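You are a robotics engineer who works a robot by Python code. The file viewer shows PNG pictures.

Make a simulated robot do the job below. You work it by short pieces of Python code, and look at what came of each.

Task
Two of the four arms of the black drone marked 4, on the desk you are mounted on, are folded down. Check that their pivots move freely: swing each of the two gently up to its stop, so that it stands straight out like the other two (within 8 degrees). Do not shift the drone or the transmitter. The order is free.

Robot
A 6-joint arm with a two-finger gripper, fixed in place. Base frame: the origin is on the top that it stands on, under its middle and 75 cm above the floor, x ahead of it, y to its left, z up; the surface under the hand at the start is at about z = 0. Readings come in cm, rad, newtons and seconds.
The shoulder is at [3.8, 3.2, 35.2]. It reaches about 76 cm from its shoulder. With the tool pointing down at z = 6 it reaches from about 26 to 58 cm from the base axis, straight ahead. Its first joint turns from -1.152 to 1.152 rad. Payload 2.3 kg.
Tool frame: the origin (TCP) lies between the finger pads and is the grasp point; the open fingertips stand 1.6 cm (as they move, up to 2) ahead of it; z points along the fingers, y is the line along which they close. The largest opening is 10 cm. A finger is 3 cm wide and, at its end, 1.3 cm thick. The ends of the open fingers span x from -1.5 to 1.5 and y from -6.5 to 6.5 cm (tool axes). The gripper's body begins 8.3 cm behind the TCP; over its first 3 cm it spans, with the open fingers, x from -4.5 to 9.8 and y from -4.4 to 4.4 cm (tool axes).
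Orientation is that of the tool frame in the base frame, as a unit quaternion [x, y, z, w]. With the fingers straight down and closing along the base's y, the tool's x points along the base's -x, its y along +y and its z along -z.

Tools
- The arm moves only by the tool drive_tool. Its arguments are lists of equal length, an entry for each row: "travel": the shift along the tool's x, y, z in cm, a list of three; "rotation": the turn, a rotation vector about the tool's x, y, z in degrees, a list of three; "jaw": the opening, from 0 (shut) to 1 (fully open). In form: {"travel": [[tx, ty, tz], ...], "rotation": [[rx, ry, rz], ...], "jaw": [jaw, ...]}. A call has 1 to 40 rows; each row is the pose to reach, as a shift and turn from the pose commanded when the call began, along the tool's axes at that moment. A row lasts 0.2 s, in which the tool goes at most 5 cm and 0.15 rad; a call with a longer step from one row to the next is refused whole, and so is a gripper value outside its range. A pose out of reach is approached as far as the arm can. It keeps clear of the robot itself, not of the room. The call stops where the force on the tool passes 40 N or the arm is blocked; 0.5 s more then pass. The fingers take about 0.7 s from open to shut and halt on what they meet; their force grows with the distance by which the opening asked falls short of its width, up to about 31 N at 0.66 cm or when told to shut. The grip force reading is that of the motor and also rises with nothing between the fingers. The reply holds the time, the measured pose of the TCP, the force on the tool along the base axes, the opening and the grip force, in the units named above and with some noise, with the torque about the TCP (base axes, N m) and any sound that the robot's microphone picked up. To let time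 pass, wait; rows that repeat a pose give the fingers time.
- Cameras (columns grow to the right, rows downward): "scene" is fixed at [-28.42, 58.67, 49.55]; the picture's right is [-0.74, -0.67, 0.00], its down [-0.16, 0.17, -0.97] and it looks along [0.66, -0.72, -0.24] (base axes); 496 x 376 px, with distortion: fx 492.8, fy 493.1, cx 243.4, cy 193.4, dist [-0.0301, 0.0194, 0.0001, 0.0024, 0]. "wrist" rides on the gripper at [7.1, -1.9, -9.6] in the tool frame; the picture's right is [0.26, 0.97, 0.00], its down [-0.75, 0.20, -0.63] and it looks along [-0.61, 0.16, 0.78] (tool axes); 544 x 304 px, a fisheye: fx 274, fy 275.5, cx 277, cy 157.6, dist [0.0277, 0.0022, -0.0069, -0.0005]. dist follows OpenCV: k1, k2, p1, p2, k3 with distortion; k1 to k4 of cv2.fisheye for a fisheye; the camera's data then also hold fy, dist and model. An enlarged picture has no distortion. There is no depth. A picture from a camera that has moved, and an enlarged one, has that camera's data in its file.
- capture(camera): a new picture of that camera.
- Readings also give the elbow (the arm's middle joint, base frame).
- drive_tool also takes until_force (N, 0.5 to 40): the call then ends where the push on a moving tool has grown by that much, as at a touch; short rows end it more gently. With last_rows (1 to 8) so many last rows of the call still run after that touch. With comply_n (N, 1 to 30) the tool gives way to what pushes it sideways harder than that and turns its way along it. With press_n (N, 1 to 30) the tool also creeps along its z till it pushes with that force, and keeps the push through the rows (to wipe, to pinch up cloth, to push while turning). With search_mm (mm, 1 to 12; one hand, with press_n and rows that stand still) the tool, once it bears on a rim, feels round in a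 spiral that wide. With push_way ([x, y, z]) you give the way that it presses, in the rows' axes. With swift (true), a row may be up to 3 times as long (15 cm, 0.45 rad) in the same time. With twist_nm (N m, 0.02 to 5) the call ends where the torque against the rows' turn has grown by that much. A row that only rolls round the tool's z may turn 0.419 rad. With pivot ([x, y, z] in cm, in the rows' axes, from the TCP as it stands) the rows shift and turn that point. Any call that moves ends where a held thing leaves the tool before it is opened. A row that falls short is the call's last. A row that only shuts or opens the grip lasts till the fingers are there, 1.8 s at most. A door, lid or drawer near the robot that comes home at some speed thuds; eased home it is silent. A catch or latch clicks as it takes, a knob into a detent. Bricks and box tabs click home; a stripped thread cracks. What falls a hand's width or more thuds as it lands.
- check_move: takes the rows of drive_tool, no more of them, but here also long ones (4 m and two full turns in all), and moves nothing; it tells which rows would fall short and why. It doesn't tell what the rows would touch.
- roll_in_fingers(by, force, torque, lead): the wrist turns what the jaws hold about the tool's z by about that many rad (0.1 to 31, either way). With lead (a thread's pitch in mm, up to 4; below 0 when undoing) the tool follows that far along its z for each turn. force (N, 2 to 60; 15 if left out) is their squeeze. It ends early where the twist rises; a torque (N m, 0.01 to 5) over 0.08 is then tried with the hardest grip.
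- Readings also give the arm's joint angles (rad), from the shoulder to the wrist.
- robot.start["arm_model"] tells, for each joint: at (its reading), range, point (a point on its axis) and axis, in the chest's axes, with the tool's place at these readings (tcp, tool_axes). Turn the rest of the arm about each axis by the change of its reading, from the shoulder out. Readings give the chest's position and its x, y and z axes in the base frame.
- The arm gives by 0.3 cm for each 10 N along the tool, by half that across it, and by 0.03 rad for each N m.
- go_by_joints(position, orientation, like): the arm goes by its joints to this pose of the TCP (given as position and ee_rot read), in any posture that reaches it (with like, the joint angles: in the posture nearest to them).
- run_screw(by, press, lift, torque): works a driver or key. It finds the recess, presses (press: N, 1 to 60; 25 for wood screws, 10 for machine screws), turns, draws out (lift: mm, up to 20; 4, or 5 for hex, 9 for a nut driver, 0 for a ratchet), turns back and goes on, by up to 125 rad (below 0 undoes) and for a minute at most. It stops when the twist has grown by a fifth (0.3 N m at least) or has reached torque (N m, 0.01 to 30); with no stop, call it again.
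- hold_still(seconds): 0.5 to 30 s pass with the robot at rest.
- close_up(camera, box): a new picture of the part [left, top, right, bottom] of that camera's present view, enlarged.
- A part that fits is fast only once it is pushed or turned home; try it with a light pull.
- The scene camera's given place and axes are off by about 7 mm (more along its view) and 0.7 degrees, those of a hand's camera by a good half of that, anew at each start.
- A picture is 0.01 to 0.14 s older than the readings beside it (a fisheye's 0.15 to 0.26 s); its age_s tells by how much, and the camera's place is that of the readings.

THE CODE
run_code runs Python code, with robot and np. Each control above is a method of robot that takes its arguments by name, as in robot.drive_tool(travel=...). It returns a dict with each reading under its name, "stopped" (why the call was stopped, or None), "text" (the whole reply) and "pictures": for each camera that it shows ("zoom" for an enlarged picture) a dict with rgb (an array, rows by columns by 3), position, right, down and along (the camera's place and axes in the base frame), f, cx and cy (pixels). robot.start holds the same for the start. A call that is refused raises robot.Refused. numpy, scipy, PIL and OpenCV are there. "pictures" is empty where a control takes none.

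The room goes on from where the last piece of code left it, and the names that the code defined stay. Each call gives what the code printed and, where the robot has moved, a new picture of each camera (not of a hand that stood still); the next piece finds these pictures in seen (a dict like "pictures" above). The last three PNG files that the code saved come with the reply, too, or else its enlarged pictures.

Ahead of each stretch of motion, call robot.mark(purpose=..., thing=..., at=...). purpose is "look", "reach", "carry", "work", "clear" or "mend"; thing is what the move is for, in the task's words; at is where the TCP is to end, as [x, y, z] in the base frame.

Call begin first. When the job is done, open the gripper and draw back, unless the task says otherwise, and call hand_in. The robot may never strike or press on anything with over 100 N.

Request:
begin()

```text
The code runs in /workdir/runs/start0.
time_s: 0.0
position: [34.07, 28.63, 38.81]
ee_rot: [0.0, 1.0, 0.0, 0.001]
wrist_force: [0.2, 0.0, -0.2]
moment: [0.0, 0.01, -0.01]
opening: 10.0
gripper_force: 0.1
joint angles: [-0.7, 0.442, 0.0, 1.269, 0.0, 1.429, 0.7]
elbow: [15.25, 13.08, 60.72]
chest position: [-0.02, -0.02, 35.25]
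chest axes: [[1.0, -0.0002, 0.0], [0.0002, 1.0, 0.0], [0.0, 0.0, 1.0]]
at 0 s; pictures: scene, wrist
```

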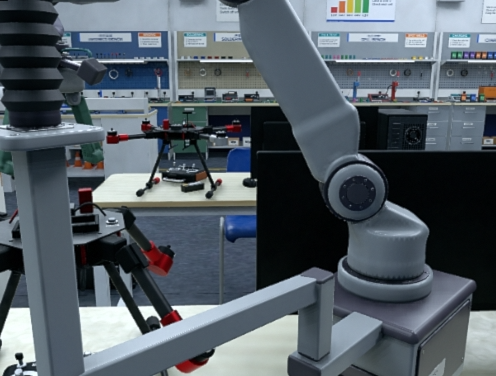

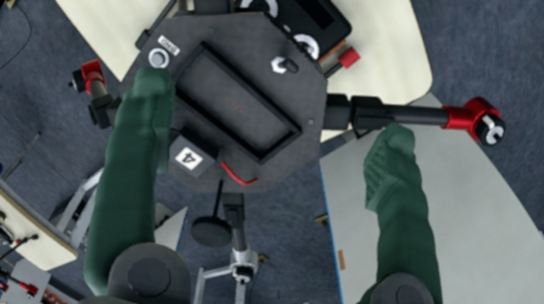

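```python
import numpy as np, cv2
from PIL import Image
s=robot.start
for k,v in s.items():
    if k not in('pictures',): print(k, v)
for c,p in s['pictures'].items():
    print(c,{k:v for k,v in p.items() if k!='rgb'})
    Image.fromarray(p['rgb']).resize((p['rgb'].shape[1]*3,p['rgb'].shape[0]*3),Image.BICUBIC).save(f'{c}0.png')
```

```text
stopped None
text time_s: 0.0
position: [34.07, 28.63, 38.81]
ee_rot: [0.0, 1.0, 0.0, 0.001]
wrist_force: [0.2, 0.0, -0.2]
moment: [0.0, 0.01, -0.01]
opening: 10.0
gripper_force: 0.1
joint angles: [-0.7, 0.442, 0.0, 1.269, 0.0, 1.429, 0.7]
elbow: [15.25, 13.08, 60.72]
chest position: [-0.02, -0.02, 35.25]
chest axes: [[1.0, -0.0002, 0.0], [0.0002, 1.0, 0.0], [0.0, 0.0, 1.0]]
time_s 0.0
position [34.07, 28.63, 38.81]
ee_rot [0.0, 1.0, 0.0, 0.001]
wrist_force [0.2, 0.0, -0.2]
moment [0.0, 0.01, -0.01]
opening 10.0
gripper_force 0.1
joint angles [-0.7, 0.442, 0.0, 1.269, 0.0, 1.429, 0.7]
elbow [15.25, 13.08, 60.72]
chest position [-0.02, -0.02, 35.25]
chest axes [[1.0, -0.0002, 0.0], [0.0002, 1.0, 0.0], [0.0, 0.0, 1.0]]
arm_model {'at': [-0.69953, 0.44227, 0.0, 1.2692, -0.00035, 1.4289, 0.69953], 'range': [[-1.11701, 1.11701], [-1.46608, 2.05949], [0.0, 0.0], [0.03491, 2.56563], [-2.86234, 2.86234], [-2.00713, 2.00713], [-3.00197, 3.00197]], 'point': [[0.0, 0.0, -11.2], [3.83, 3.22, 0.0], [6.74, 5.67, 8.05], [15.35, 12.92, 25.73], [21.52, 18.11, 27.22], [34.04, 28.65, 24.9], [34.05, 28.65, 18.6]], 'axis': [[0.0, 0.0, -1.0], [-0.6439, 0.7651, 0.0], [0.0, 0.0, 0.0], [-0.6439, 0.7651, 0.0], [0.7576, 0.6375, -0.1401], [-0.6439, 0.7651, -0.0003], [0.0012, 0.0006, -1.0]], 'slides': [False, False, False, False, False, False, False], 'tcp': [34.07, 28.66, 3.6], 'tool_axes': [[-1.0, -0.0001, -0.0012], [-0.0001, 1.0, 0.0006], [0.0012, 0.0006, -1.0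]]}
scene {'position': array([-28.42,  58.67,  49.55]), 'right': array([-0.7383, -0.6744,  0.    ]), 'down': array([-0.1588,  0.1738, -0.9719]), 'along': array([ 0.6555, -0.7176, -0.2354]), 'f': 492.8, 'cx': 243.4, 'cy': 193.4, 'fy': 493.1, 'dist': array([-0.0301,  0.0194,  0.0001,  0.0024,  0.    ]), 'model': 'radial', 'age_s': 0.105}
wrist {'position': array([26.97, 26.71, 48.37]), 'right': array([-2.573e-01,  9.663e-01,  1.000e-04]), 'down': array([0.7498, 0.1997, 0.6308]), 'along': array([ 0.6095,  0.1624, -0.776 ]), 'f': 274.0, 'cx': 277.0, 'cy': 157.6, 'fy': 275.5, 'dist': array([ 0.0277,  0.0022, -0.0069, -0.0005]), 'model': 'fisheye', 'age_s': 0.209}
at 0 s; pictures: scene0.png, wrist0.png
```

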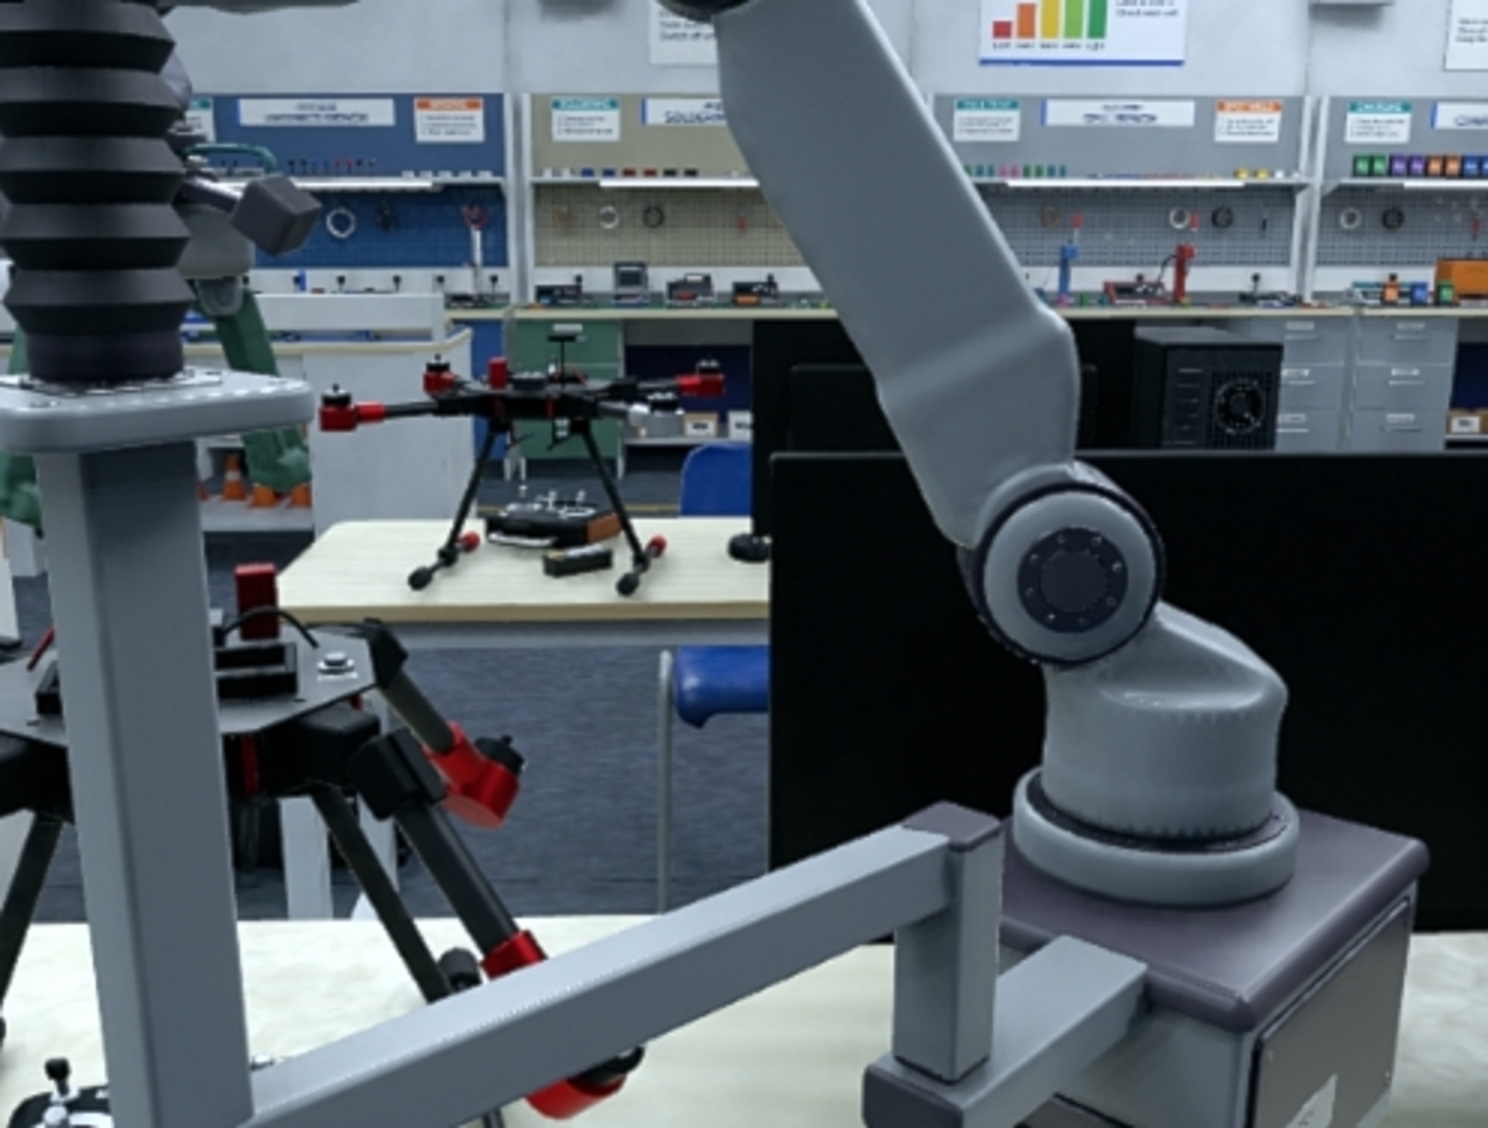

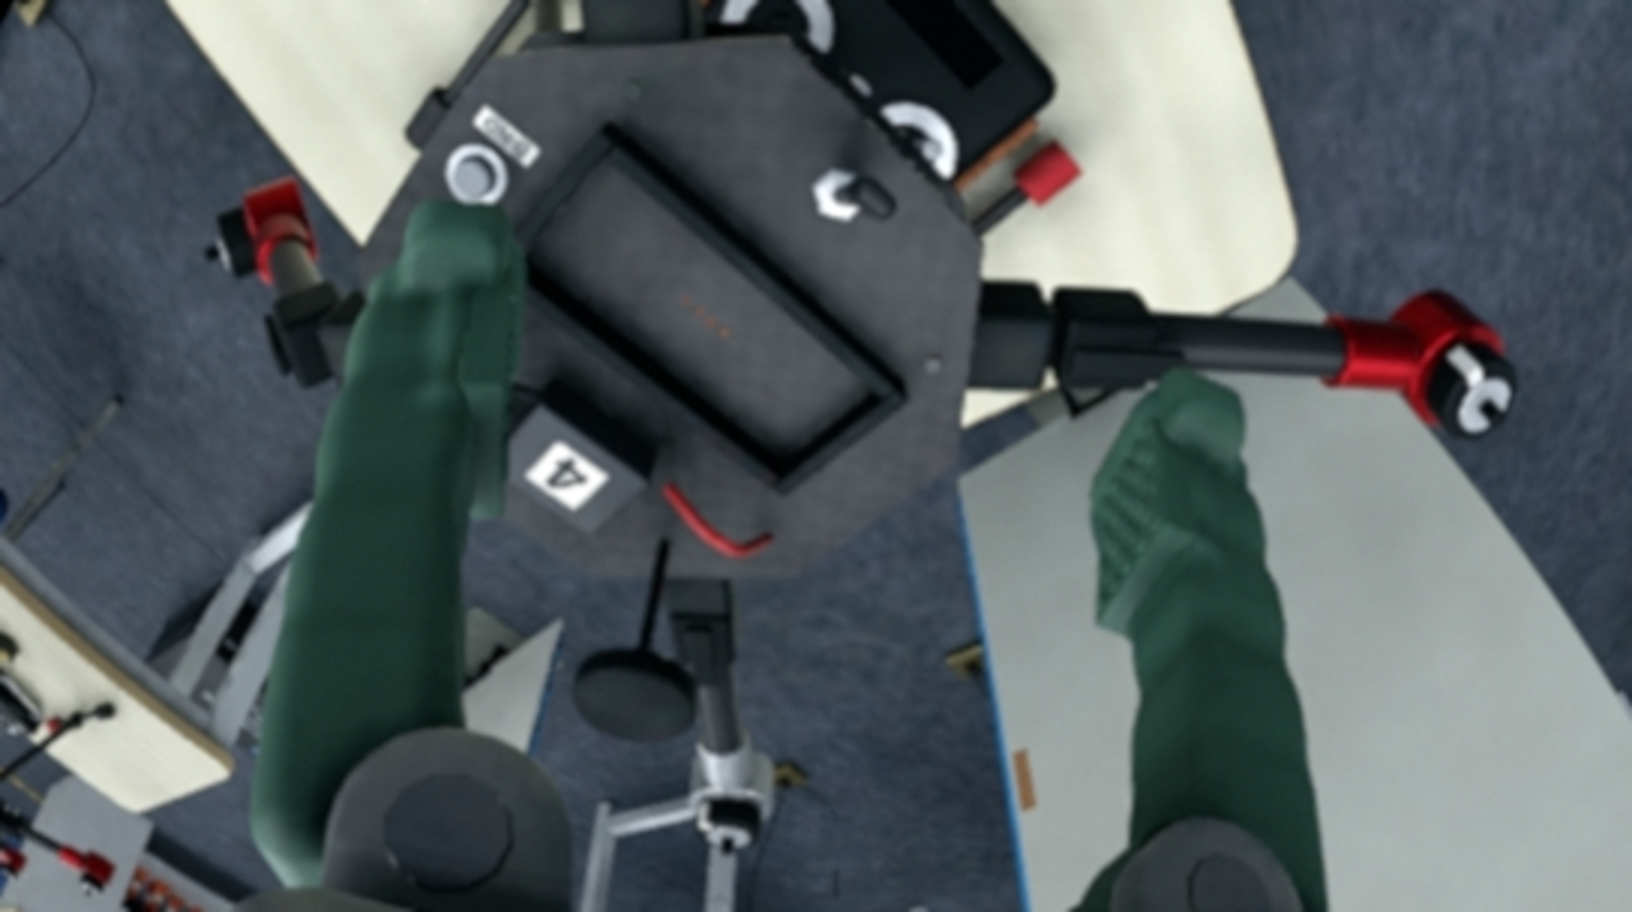

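```python
def save(p,name,scale=1):
    im=Image.fromarray(p['rgb'])
    if scale!=1: im=im.resize((int(im.width*scale),int(im.height*scale)),Image.BICUBIC)
    im.save(name)
z1=robot.close_up(camera='scene',box=[60,170,240,376])
print(z1['text'])
Z1=z1['pictures']['zoom']; print({k:v for k,v in Z1.items() if k!='rgb'},Z1['rgb'].shape)
z2=robot.close_up(camera='scene',box=[0,170,130,376])
Z2=z2['pictures']['zoom']; print({k:v for k,v in Z2.items() if k!='rgb'},Z2['rgb'].shape)
z3=robot.close_up(camera='scene',box=[95,90,255,210])
Z3=z3['pictures']['zoom']; print({k:v for k,v in Z3.items() if k!='rgb'},Z3['rgb'].shape)
save(Z1,'a.png',2);save(Z2,'b.png',2);save(Z3,'c.png',2)
```

```text
1.81 times; it has an f, cx and cy of its own
{'position': array([-28.42,  58.67,  49.55]), 'right': array([-0.7383, -0.6744,  0.    ]), 'down': array([-0.1588,  0.1738, -0.9719]), 'along': array([ 0.6555, -0.7176, -0.2354]), 'f': 890.6, 'cx': 418.4, 'cy': 42.4, 'age_s': 0.105} (375, 496, 3)
{'position': array([-28.42,  58.67,  49.55]), 'right': array([-0.7383, -0.6744,  0.    ]), 'down': array([-0.1588,  0.1738, -0.9719]), 'along': array([ 0.6555, -0.7176, -0.2354]), 'f': 888.1, 'cx': 465.7, 'cy': 42.4, 'age_s': 0.105} (375, 496, 3)
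{'position': array([-28.42,  58.67,  49.55]), 'right': array([-0.7383, -0.6744,  0.    ]), 'down': array([-0.1588,  0.1738, -0.9719]), 'along': array([ 0.6555, -0.7176, -0.2354]), 'f': 1518.5, 'cx': 460.1, 'cy': 321.9, 'age_s': 0.105} (375, 496, 3)
at 0 s; pictures: a.png, b.png, c.png
```

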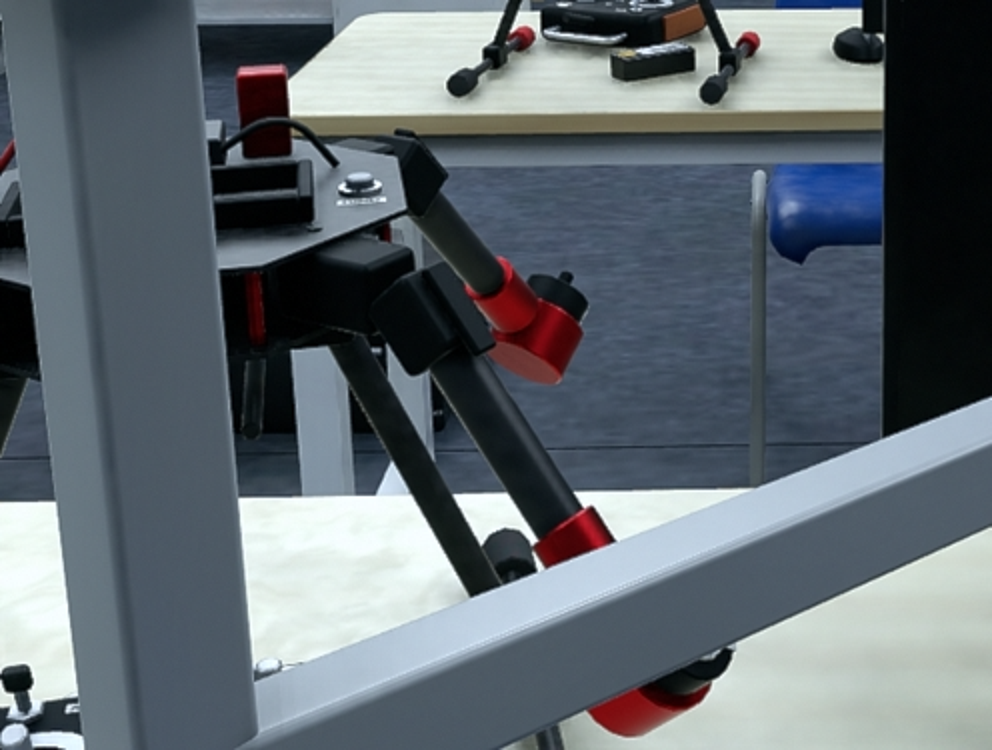

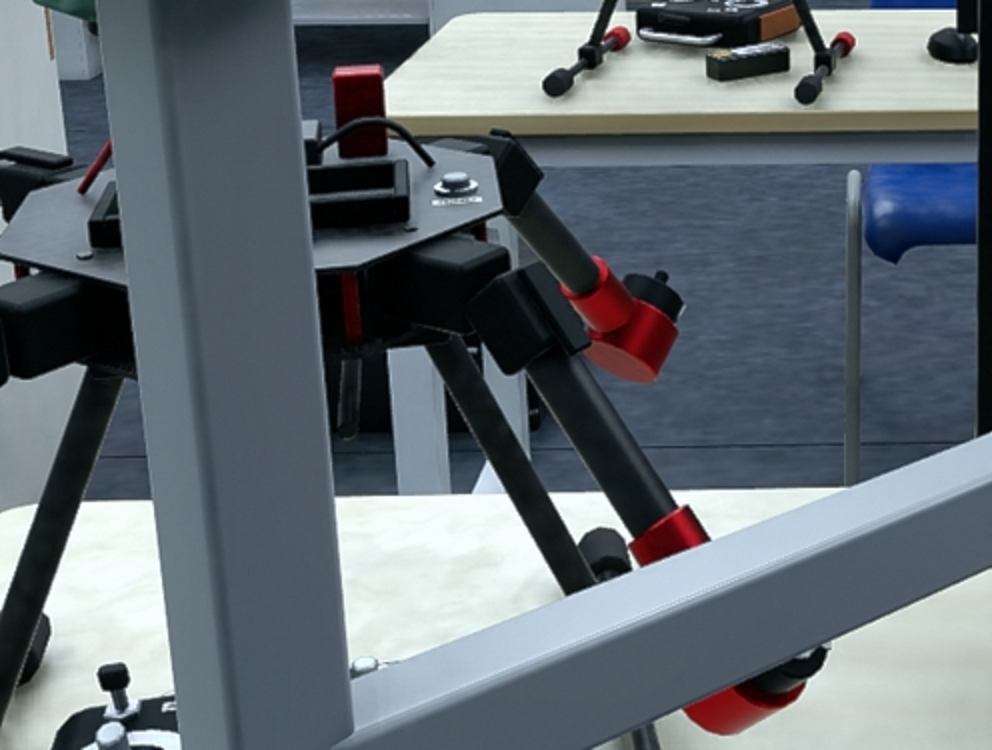

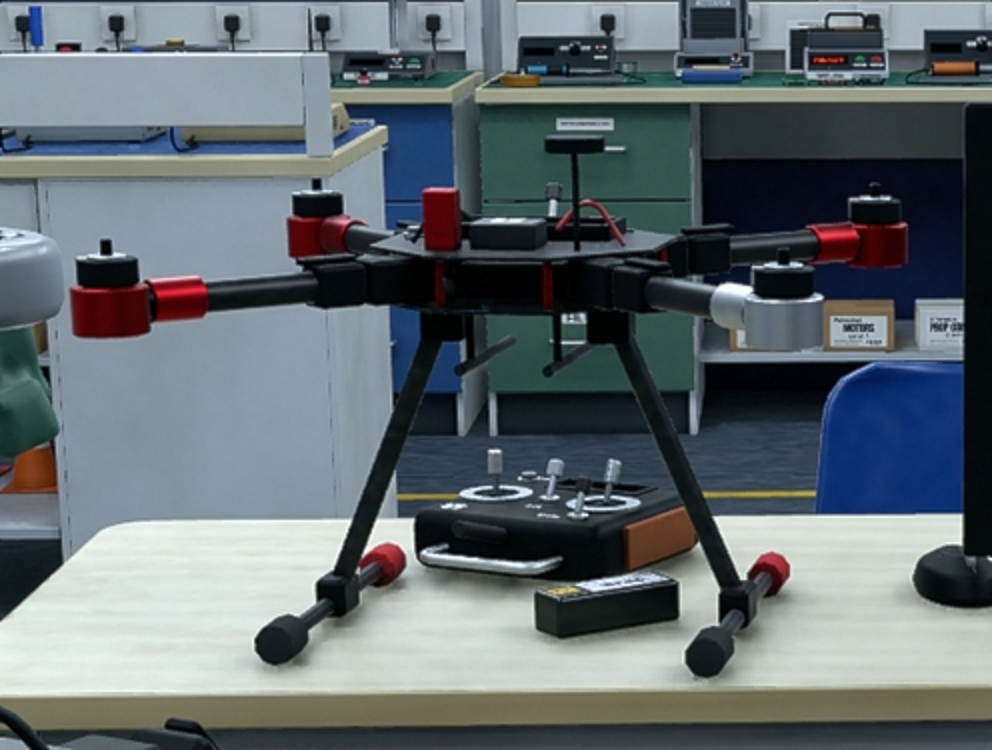

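```python
W=[]
for i,b in enumerate([[50,0,250,150],[180,0,380,150],[320,50,520,200],[130,140,330,290]]):
    z=robot.close_up(camera='wrist',box=b); p=z['pictures']['zoom']; W.append(p)
    print(z['text'],{k:v for k,v in p.items() if k!='rgb'},p['rgb'].shape)
def br(p,g=0.6):
    q=dict(p); q['rgb']=(255*(p['rgb']/255.)**g).astype(np.uint8); return q
for i in range(3): save(br(W[i]),f'w{i}.png',2)
```

```text
1.74 times; it has an f, cx and cy of its own {'position': array([26.97, 26.71, 48.37]), 'right': array([-2.573e-01,  9.663e-01,  1.000e-04]), 'down': array([0.7498, 0.1997, 0.6308]), 'along': array([ 0.6095,  0.1624, -0.776 ]), 'f': 476.7, 'cx': 590.9, 'cy': 482.5, 'age_s': 0.209} (544, 544, 3)
2.33 times; it has an f, cx and cy of its own {'position': array([26.97, 26.71, 48.37]), 'right': array([-2.573e-01,  9.663e-01,  1.000e-04]), 'down': array([0.7498, 0.1997, 0.6308]), 'along': array([ 0.6095,  0.1624, -0.776 ]), 'f': 638.0, 'cx': 262.8, 'cy': 494.6, 'age_s': 0.209} (544, 544, 3)
1.78 times; it has an f, cx and cy of its own {'position': array([26.97, 26.71, 48.37]), 'right': array([-2.573e-01,  9.663e-01,  1.000e-04]), 'down': array([0.7498, 0.1997, 0.6308]), 'along': array([ 0.6095,  0.1624, -0.776 ]), 'f': 486.8, 'cx': -77.6, 'cy': 358.1, 'age_s': 0.209} (544, 544, 3)
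2.33 times; it has an f, cx and cy of its own {'position': array([26.97, 26.71, 48.37]), 'right': array([-2.573e-01,  9.663e-01,  1.000e-04]), 'down': array([0.7498, 0.1997, 0.6308]), 'along': array([ 0.6095,  0.1624, -0.776 ]), 'f': 638.3, 'cx': 409.0, 'cy': 110.9, 'age_s': 0.209} (544, 544, 3)
at 0 s; pictures: w0.png, w1.png, w2.png
```

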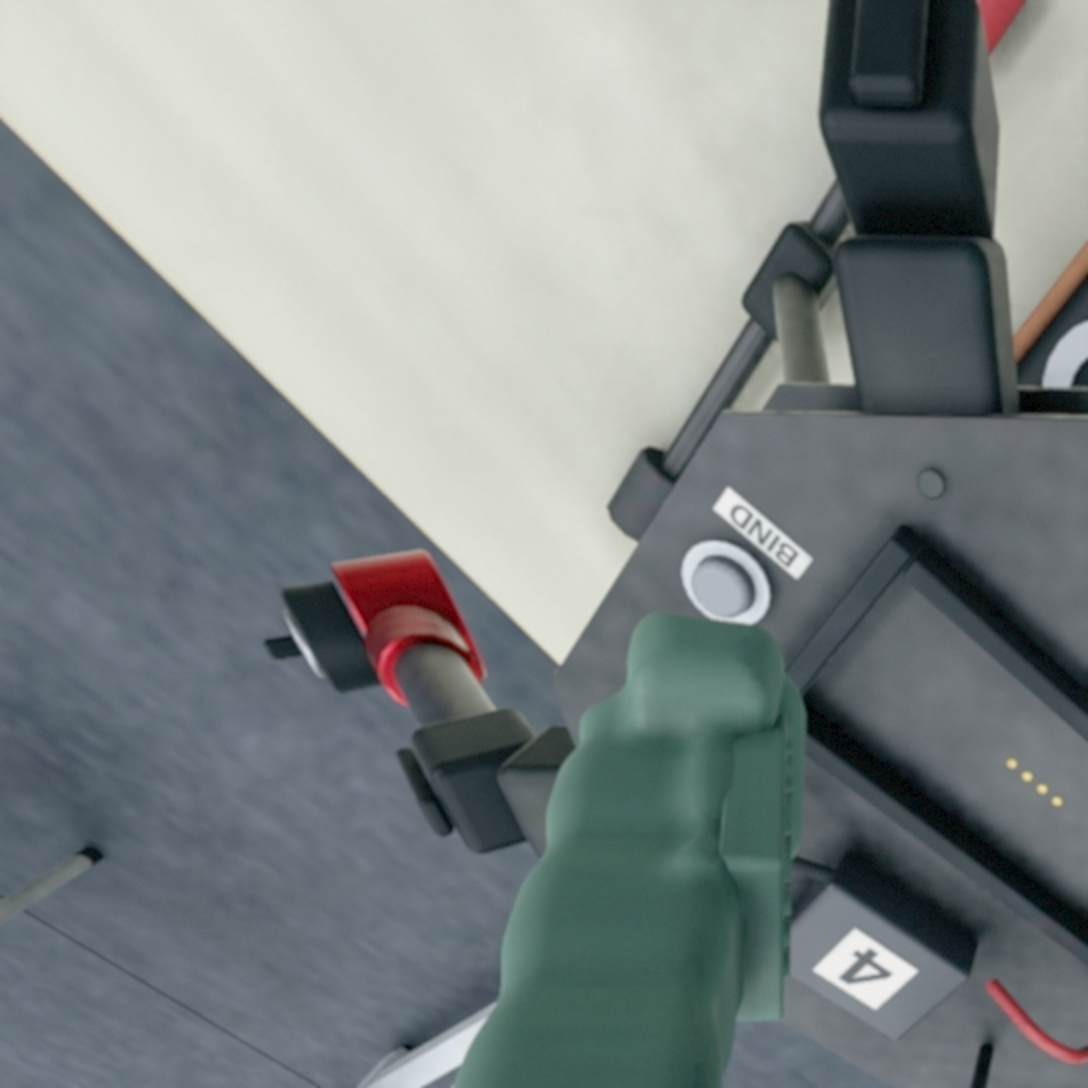

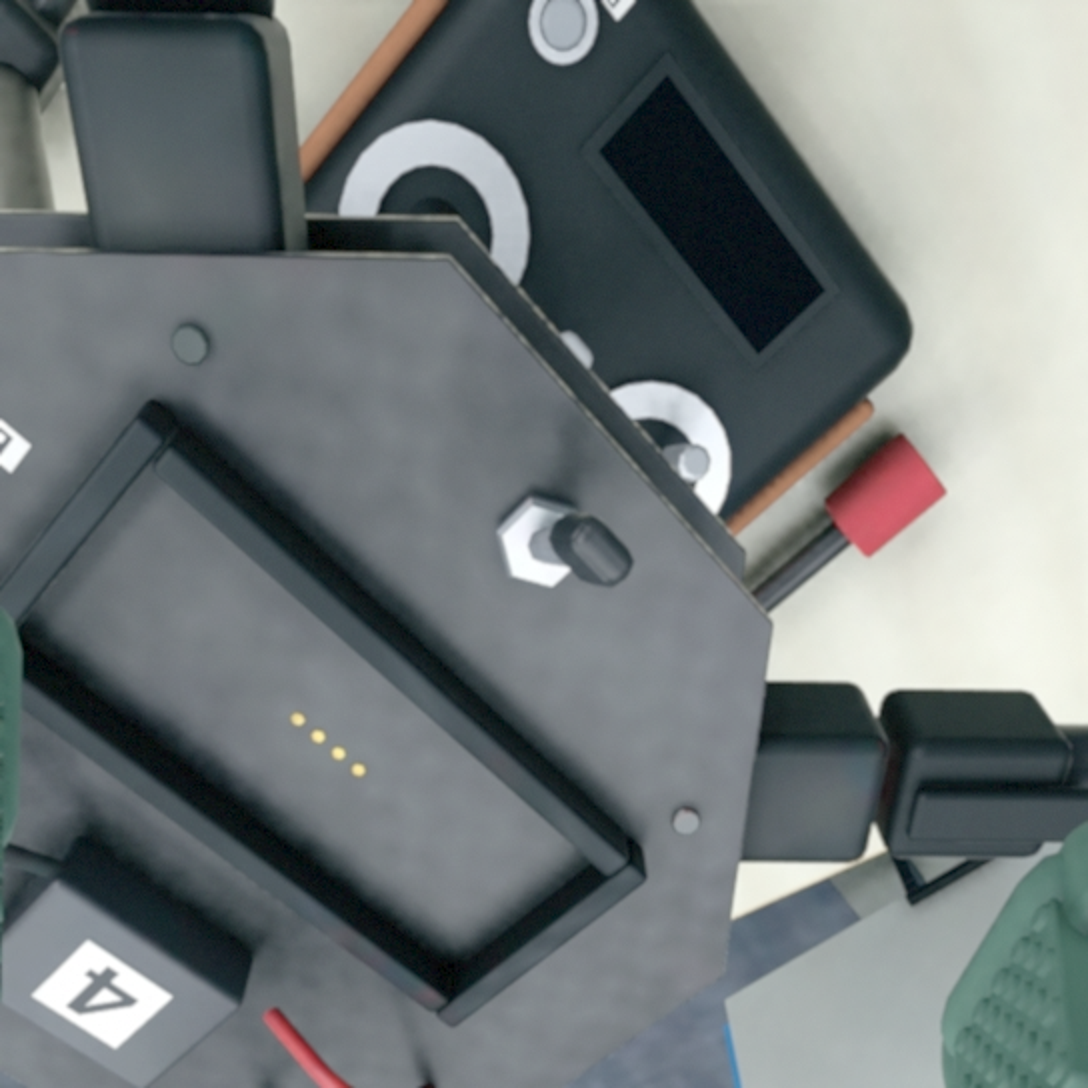

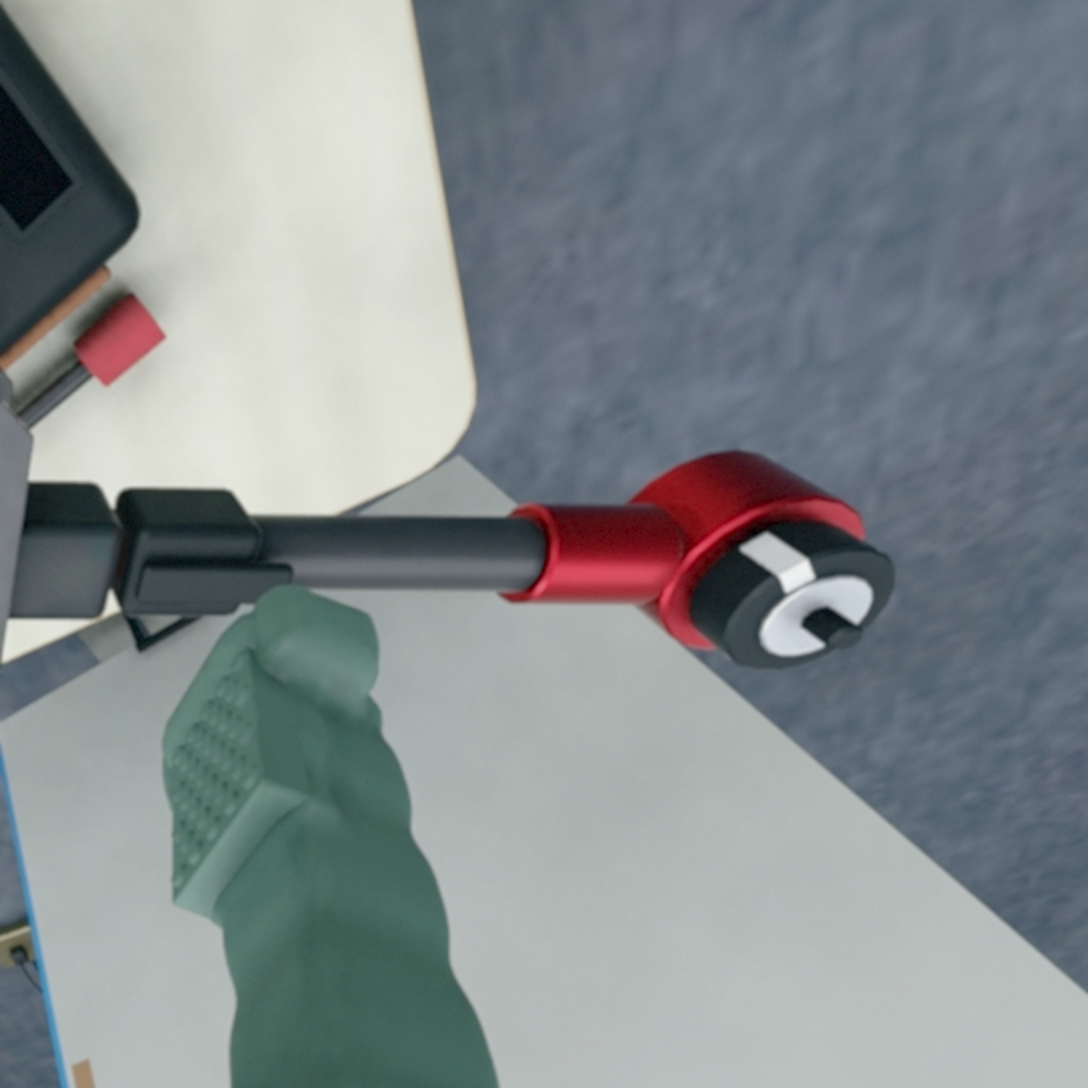

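```python
def ray(p,u,v,sc=1):
    u=(u+0.5)/sc-0.5; v=(v+0.5)/sc-0.5
    if p.get('model')=='fisheye':
        K=np.array([[p['f'],0,p['cx']],[0,p['fy'],p['cy']],[0,0,1]])
        x,y=cv2.fisheye.undistortPoints(np.array([[[u,v]]],float),K,np.array(p['dist'],float))[0,0]
    elif p.get('model')=='radial':
        K=np.array([[p['f'],0,p['cx']],[0,p['fy'],p['cy']],[0,0,1]])
        x,y=cv2.undistortPoints(np.array([[[u,v]]],float),K,np.array(p['dist'],float))[0,0]
    else:
        x=(u-p['cx'])/p['f']; y=(v-p['cy'])/p['f']
    d=np.array(p['along'])+x*np.array(p['right'])+y*np.array(p['down'])
    return np.array(p['position'],float),d/np.linalg.norm(d)
def tri(*rays):
    A=np.zeros((3,3));b=np.zeros(3)
    for o,d in rays:
        M=np.eye(3)-np.outer(d,d);A+=M;b+=M@o
    X=np.linalg.solve(A,b)
    return X,[float(np.linalg.norm(np.cross(X-o,d))) for o,d in rays]
def proj(p,X,sc=1):
    X=np.atleast_2d(X)-np.array(p['position'])
    c=np.stack([X@p['right'],X@p['down'],X@p['along']],1)
    if p.get('model')=='fisheye':
        r=np.hypot(c[:,0],c[:,1]);th=np.arctan2(r,c[:,2]);k=p['dist']
        td=th*(1+k[0]*th**2+k[1]*th**4+k[2]*th**6+k[3]*th**8)
        uv=np.stack([p['f']*td*c[:,0]/r+p['cx'],p['fy']*td*c[:,1]/r+p['cy']],1)
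    elif p.get('model')=='radial':
        K=np.array([[p['f'],0,p['cx']],[0,p['fy'],p['cy']],[0,0,1]])
        uv=cv2.projectPoints(c,np.zeros(3),np.zeros(3),K,np.array(p['dist'],float))[0][:,0]
    else:
        uv=np.stack([p['f']*c[:,0]/c[:,2]+p['cx'],p['f']*c[:,1]/c[:,2]+p['cy']],1)
    return (uv+0.5)*sc-0.5
np.set_printoptions(precision=2,suppress=True)
print('bind',tri(ray(Z1,359,179,2),ray(W[0],722,585,2)))
print('shaftB',tri(ray(Z1,567,275,2),ray(W[0],268,648,2)))
print('screwA',tri(ray(Z1,313,228,2),ray(W[0],931,483,2)))
print('screwD',tri(ray(Z2,84,254,2),ray(W[1],685,821,2)))
print('c1',tri(ray(Z1,263,268,2),ray(W[1],452,257,2)))
print('c2',tri(ray(Z1,408,208,2),ray(W[0],722,413,2)))
S=[]
for i,b in enumerate([[95,200,185,285],[110,255,215,376],[0,195,90,285]]):
    z=robot.close_up(camera='scene',box=b); p=z['pictures']['zoom']; S.append(p)
    save(br(p,0.5),f's{i}.png',2)
```

```text
bind (array([35.57, 18.92, 27.87]), [0.14560679237511548, 0.1456067923751208])
shaftB (array([47.24, -1.28, 15.36]), [0.16549984699283266, 0.16549984699283518])
screwA (array([32.65, 22.91, 27.32]), [0.09418390428479706, 0.0941839042847974])
screwD (array([38.68, 33.01, 27.38]), [0.03980051130182089, 0.03980051130179889])
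c1 (array([30.52, 26.43, 27.08]), [0.14553120151492696, 0.14553120151493648])
c2 (array([32.43, 18.73, 27.18]), [0.20396705156454908, 0.20396705156455303])
at 0 s; pictures: s0.png, s1.png, s2.png
```

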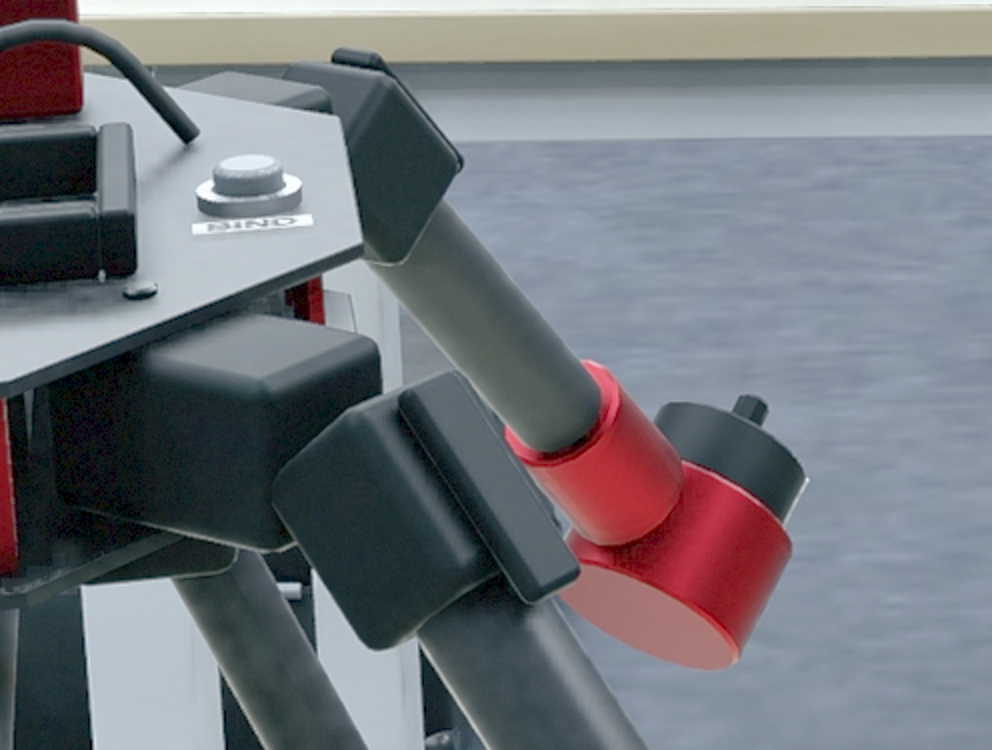

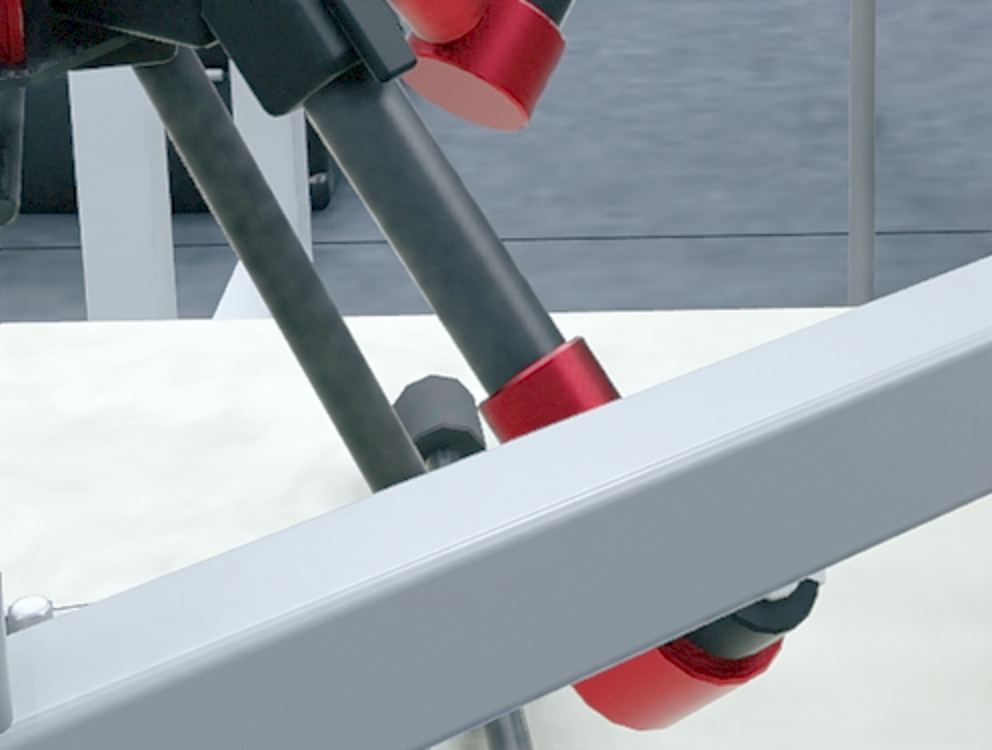

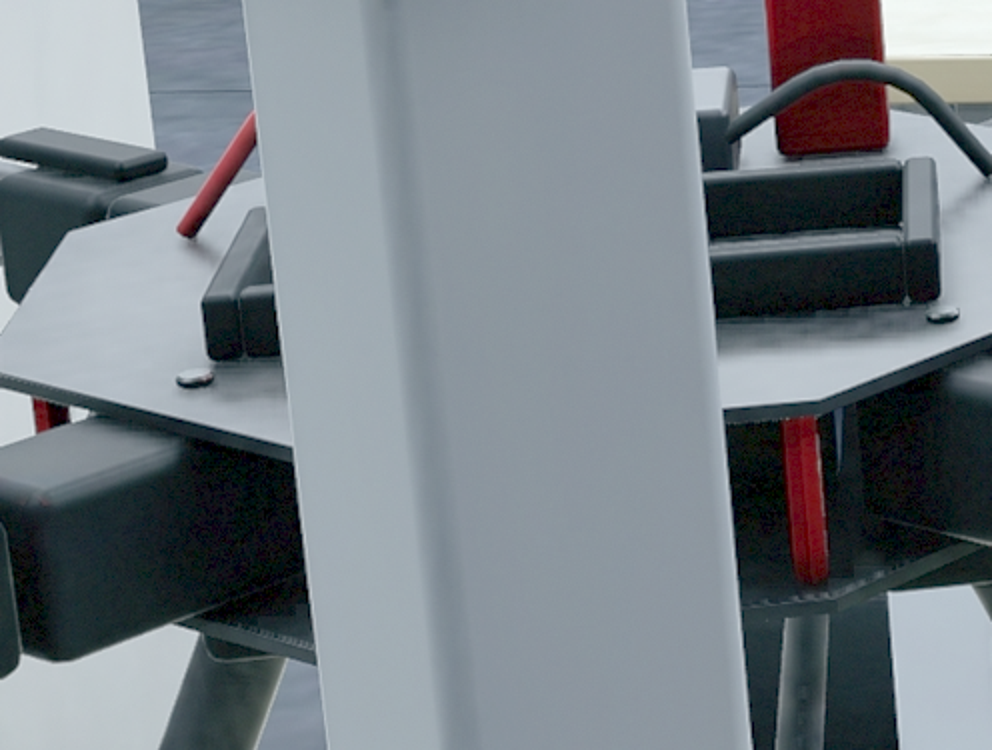

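```python
def onz(r,z):
    o,d=r; return o+d*(z-o[2])/d[2]
zt=27.2
pts={'A1':(W[0],722,413),'A2':(W[1],452,257),'D1':(W[1],772,622),'D2':(W[1],726,972),'B':(W[0],556,673),'sA':(W[1],190,344),'sD':(W[1],685,821)}
for k,(p,u,v) in pts.items(): print(k,onz(ray(p,u,v,2),zt))
C=np.array([40.72,24.95,0]); ang={'A':194.2,'B':284.2,'C':14.2,'D':104.2}
def ax(a):
    t=np.radians(ang[a]); return np.array([np.cos(t),np.sin(t),0]),np.array([-np.sin(t),np.cos(t),0])
def onarm(r,a,s=0):
    e,n=ax(a);o,d=r
    t=(s-(o-C)@n)/(d@n);X=o+t*d
    return np.array([(X-C)@e,X[2]])
def loc(X,a):
    e,n=ax(a); return np.array([(X-C)@e,(X-C)@n,X[2]])
print('D tube',onarm(ray(W[2],300,552,2),'D'),onarm(ray(W[2],520,552,2),'D'))
print('D shaft',onarm(ray(W[2],845,636,2),'D'))
print('D motor top',onarm(ray(W[2],816,616,2),'D'))
print('A tube', onarm(ray(S[1],(305+400)/2,(112+82)/2,2),'A'),onarm(ray(S[1],(490+565)/2,(395+343)/2,2),'A'))
print('B tube', onarm(ray(S[0],(372+447)/2,(270+203)/2,2),'B'),onarm(ray(S[0],(520+597)/2,(440+380)/2,2),'B'))
print('B tube w', onarm(ray(W[0],(420+497)/2,(725+708)/2,2),'B'),onarm(ray(W[0],(396+468)/2,(670+660)/2,2),'B'))
print('B shaft',loc(tri(ray(S[0],754,402,2),ray(W[0],268,648,2))[0],'B'))
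# block corners on A
for nm,a,b in [('fix top outer +y',(S[0],265,385),(W[0],990,243)),('fix top outer -y',(S[0],376,342),(W[0],838,243)),('mov top inner +y',(S[0],355,410),(W[0],975,118)),('lever inner +y',(S[0],405,392),(W[0],918,95)),('lever inner -y',(S[0],455,373),(W[0],855,95))]:
    X,e=tri(ray(a[0],a[1],a[2],2),ray(b[0],b[1],b[2],2));print(nm,loc(X,'A'),e)
z=robot.close_up(camera='wrist',box=[150,0,260,40]); p=z['pictures']['zoom']; print({k:v for k,v in p.items() if k!='rgb'}); W.append(p); save(br(p),'w4.png',2)
save(br(W[3]),'w3.png',2)
```

```text
A1 [32.52 18.92 27.2 ]
A2 [30.58 26.55 27.2 ]
D1 [34.57 33.14 27.2 ]
D2 [42.04 35.1  27.2 ]
B [38.95 15.06 27.2 ]
sA [32.73 22.98 27.2 ]
sD [38.75 33.02 27.2 ]
D tube [17.44 25.31] [23.45 25.18]
D shaft [29.16 29.08]
D motor top [29.14 28.21]
A tube [15.55 22.92] [20.19 17.32]
B tube [16.1  22.52] [20.54 17.32]
B tube w [17.14 20.63] [20.4  16.61]
B shaft [27.04 -0.14 15.39]
fix top outer +y [12.27 -1.45 26.75] [0.2168260879420549, 0.21682608794204578]
fix top outer -y [12.19  1.29 26.61] [0.1580566395005548, 0.15805663950055182]
mov top inner +y [13.98 -1.35 26.57] [0.23511860605192325, 0.235118606051927]
lever inner +y [14.24 -0.45 26.63] [0.21155579766015456, 0.21155579766014795]
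lever inner -y [14.26  0.66 26.58] [0.2518564320002774, 0.25185643200026825]
{'position': array([26.97, 26.71, 48.37]), 'right': array([-0.26,  0.97,  0.  ]), 'down': array([0.75, 0.2 , 0.63]), 'along': array([ 0.61,  0.16, -0.78]), 'f': 1103.1, 'cx': 616.2, 'cy': 902.2, 'age_s': 0.209}
at 0 s; pictures: w4.png, w3.png
```

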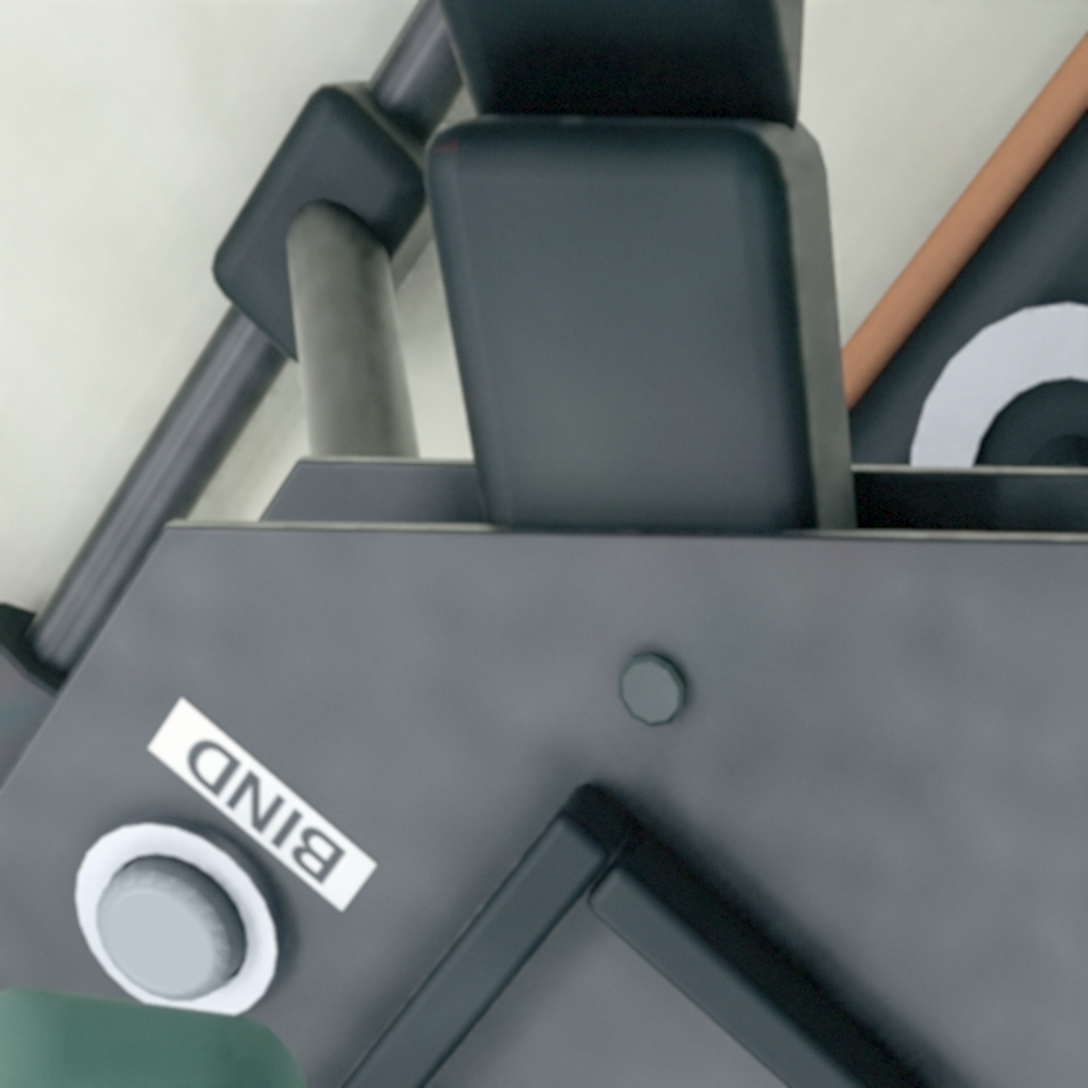

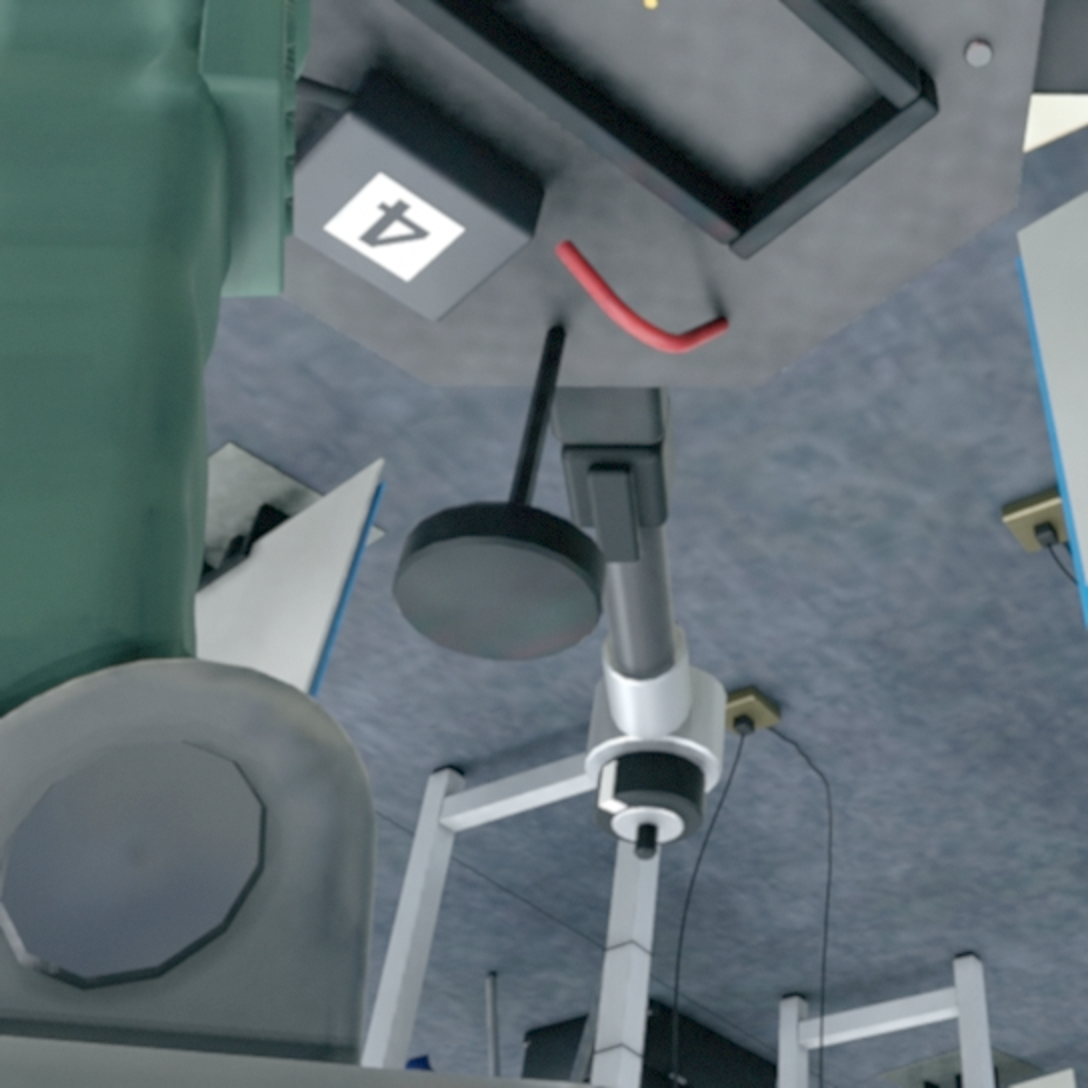

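```python
from scipy.spatial.transform import Rotation as Rot, Slerp
from scipy.optimize import least_squares
am=robot.start['arm_model']; q0=np.array(am['at']); PT=np.array(am['point'])+np.array([-0.02,-0.02,35.25]); AX=np.array(am['axis'])
TCP0=np.array(am['tcp'])+np.array([-0.02,-0.02,35.25]); R0=np.array(am['tool_axes']).T
rng=np.array(am['range'])
def fk(q):
    R=np.eye(3);t=np.zeros(3);J=[]
    for i in range(7):
        J.append(R@PT[i]+t)
        if i==2: continue
        Ri=Rot.from_rotvec(AX[i]/np.linalg.norm(AX[i])*(q[i]-q0[i])).as_matrix()
        t=t+R@(PT[i]-Ri@PT[i]);R=R@Ri
    return R@TCP0+t,R@R0,np.array(J)
idx=[0,1,3,4,5,6]
def ik(P,R,qi=q0):
    def f(x):
        q=np.zeros(7);q[idx]=x;p,r,_=fk(q)
        return np.r_[p-P,20*Rot.from_matrix(r@R.T).as_rotvec()]
    s=least_squares(f,qi[idx]);q=np.zeros(7);q[idx]=s.x
    return q,np.abs(s.fun).max()
PIV={'A':np.array([13.55,25.2]),'B':np.array([13.7,25.2])}
def armpose(a,th,rho,alpha,back=0,h=0):
    # th: arm elevation (deg, -50 folded); alpha: lean of the hand from the tube's normal toward the pivot
    e,n=ax(a);up=np.array([0,0,1.]);t=np.radians(th)
    u=np.cos(t)*e+np.sin(t)*up;w=-np.sin(t)*e+np.cos(t)*up
    pv=C+e*PIV[a][0]+up*PIV[a][1]
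    al=np.radians(alpha);z=np.sin(al)*u-np.cos(al)*w;x=np.cos(al)*u+np.sin(al)*w
    return pv+rho*u+h*w-back*z,np.stack([x,np.cross(z,x),z],1)
for a,als in (('A',(35,40,45,50)),('B',(15,25,35))):
  for al in als:
    qi=q0
    for th,back in((-50,8),(-50,0),(-25,0),(0,0),(0,8)):
        P,R=armpose(a,th,11.3,al,back);q,er=ik(P,R,qi);qi=q
        print(a,al,th,back,P,q,'OUT' if ((q<rng[:,0]-1e-6)|(q>rng[:,1]+1e-6)).any() else '',round(er,3))
sc=robot.start['pictures']['scene']
print(proj(sc,[[0,0,z] for z in (0,10,18,20,22,24,26,35)]))
z=robot.close_up(camera='scene',box=[0,0,140,180]);save(br(z['pictures']['zoom'],0.7),'a.png',2)
```

```text
A 35 -50 8 [18.54 19.34 24.27] [-0.94  0.02  0.    2.61 -0.51  0.34  1.16] OUT 0.0
A 35 -50 0 [20.54 19.84 16.54] [-0.88  0.43  0.    2.65 -2.32  0.21  2.95] OUT 0.0
A 35 -25 0 [17.66 19.11 20.42] [-0.76  0.33  0.    2.4  -2.99 -0.58  3.51] OUT 0.0
A 35 0 0 [16.63 18.85 25.2 ] [-0.65  0.43  0.    2.1  -2.89 -1.19  3.39] OUT 0.0
A 35 0 8 [21.08 19.98 31.75] [-0.61  0.4   0.    1.8  -2.94 -1.52  3.43] OUT 0.0
A 40 -50 8 [19.2  19.5  24.42] [-0.87  0.06  0.    2.53 -0.25  0.42  0.85]  0.0
A 40 -50 0 [20.54 19.84 16.54] [-0.84  0.42  0.    2.58 -1.67  0.1   2.26] OUT 0.0
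A 40 -25 0 [17.66 19.11 20.42] [-0.73  0.37  0.    2.34 -2.95 -0.68  3.46] OUT 0.0
A 40 0 0 [16.63 18.85 25.2 ] [-0.64  0.5   0.    2.05 -2.88 -1.27  3.37] OUT 0.0
A 40 0 8 [21.61 20.12 31.33] [-0.59  0.49  0.    1.74 -2.92 -1.59  3.41] OUT 0.0
A 45 -50 8 [19.87 19.67 24.51] [-0.82  0.11  0.    2.45 -0.1   0.52  0.65]  0.0
A 45 -50 0 [20.54 19.84 16.54] [-0.8   0.43  0.    2.52 -0.37  0.13  0.92]  0.0
A 45 -25 0 [17.66 19.11 20.42] [-0.7   0.42  0.    2.27  0.22  0.77  0.27]  0.0
A 45 0 0 [16.63 18.85 25.2 ] [-0.63  0.56  0.    2.    0.27  1.34  0.21]  0.0
A 45 0 8 [22.11 20.24 30.86] [-0.58  0.57  0.    1.67  0.23  1.66  0.26]  0.0
A 50 -50 8 [20.54 19.84 24.54] [-0.77  0.16  0.    2.36  0.    0.62  0.52]  0.0
A 50 -50 0 [20.54 19.84 16.54] [-0.77  0.45  0.    2.45  0.    0.24  0.52]  0.0
A 50 -25 0 [17.66 19.11 20.42] [-0.68  0.48  0.    2.21  0.23  0.87  0.24]  0.0
A 50 0 0 [16.63 18.85 25.2 ] [-0.61  0.62  0.    1.95  0.28  1.42  0.2 ]  0.0
A 50 0 8 [22.57 20.36 30.34] [-0.57  0.65  0.    1.61  0.24  1.73  0.25]  0.0
B 15 -50 8 [46.99  0.18 23.1 ] [ 0.23  0.89  0.    1.27  0.55  1.33 -2.28]  0.0
B 15 -50 0 [45.86  4.63 16.54] [ 0.15  0.97  0.    1.42  0.63  1.11 -2.36]  0.0
B 15 -25 0 [46.59  1.74 20.42] [ 0.04  0.76  0.    1.51  0.21  0.93 -1.99]  0.0
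B 15 0 0 [46.85  0.71 25.2 ] [-0.13  0.63  0.    1.56 -0.32  0.95 -1.5 ]  0.0
B 15 0 8 [46.34  2.72 32.93] [-0.18  0.52  0.    1.41 -0.28  1.2  -1.54]  0.0
B 25 -50 8 [46.69  1.35 23.79] [ 0.15  0.78  0.    1.38  0.43  1.19 -2.17]  0.0
B 25 -50 0 [45.86  4.63 16.54] [ 0.08  0.89  0.    1.5   0.51  0.97 -2.24]  0.0
B 25 -25 0 [46.59  1.74 20.42] [-0.04  0.72  0.    1.56  0.    0.85 -1.78]  0.0
B 25 0 0 [46.85  0.71 25.2 ] [-0.21  0.64  0.    1.59 -0.54  0.96 -1.28]  0.0
B 25 0 8 [46.02  3.99 32.45] [-0.28  0.54  0.    1.46 -0.47  1.2  -1.35]  0.0
B 35 -50 8 [46.37  2.62 24.27] [ 0.06  0.7   0.    1.46  0.28  1.08 -2.02]  0.0
B 35 -50 0 [45.86  4.63 16.54] [ 0.01  0.84  0.    1.56  0.34  0.85 -2.07]  0.0
B 35 -25 0 [46.59  1.74 20.42] [-0.12  0.71  0.    1.6  -0.24  0.82 -1.54]  0.0
B 35 0 0 [46.85  0.71 25.2 ] [-0.28  0.68  0.    1.61 -0.74  1.02 -1.08]  0.0
B 35 0 8 [45.73  5.16 31.75] [-0.38  0.58  0.    1.49 -0.65  1.23 -1.17]  0.0
[[369.53 419.97]
 [373.91 359.87]
 [377.63 308.57]
 [378.59 295.27]
 [379.55 281.77]
 [380.53 268.08]
 [381.52 254.18]
 [386.11 189.04]]
at 0 s; pictures: a.png
```

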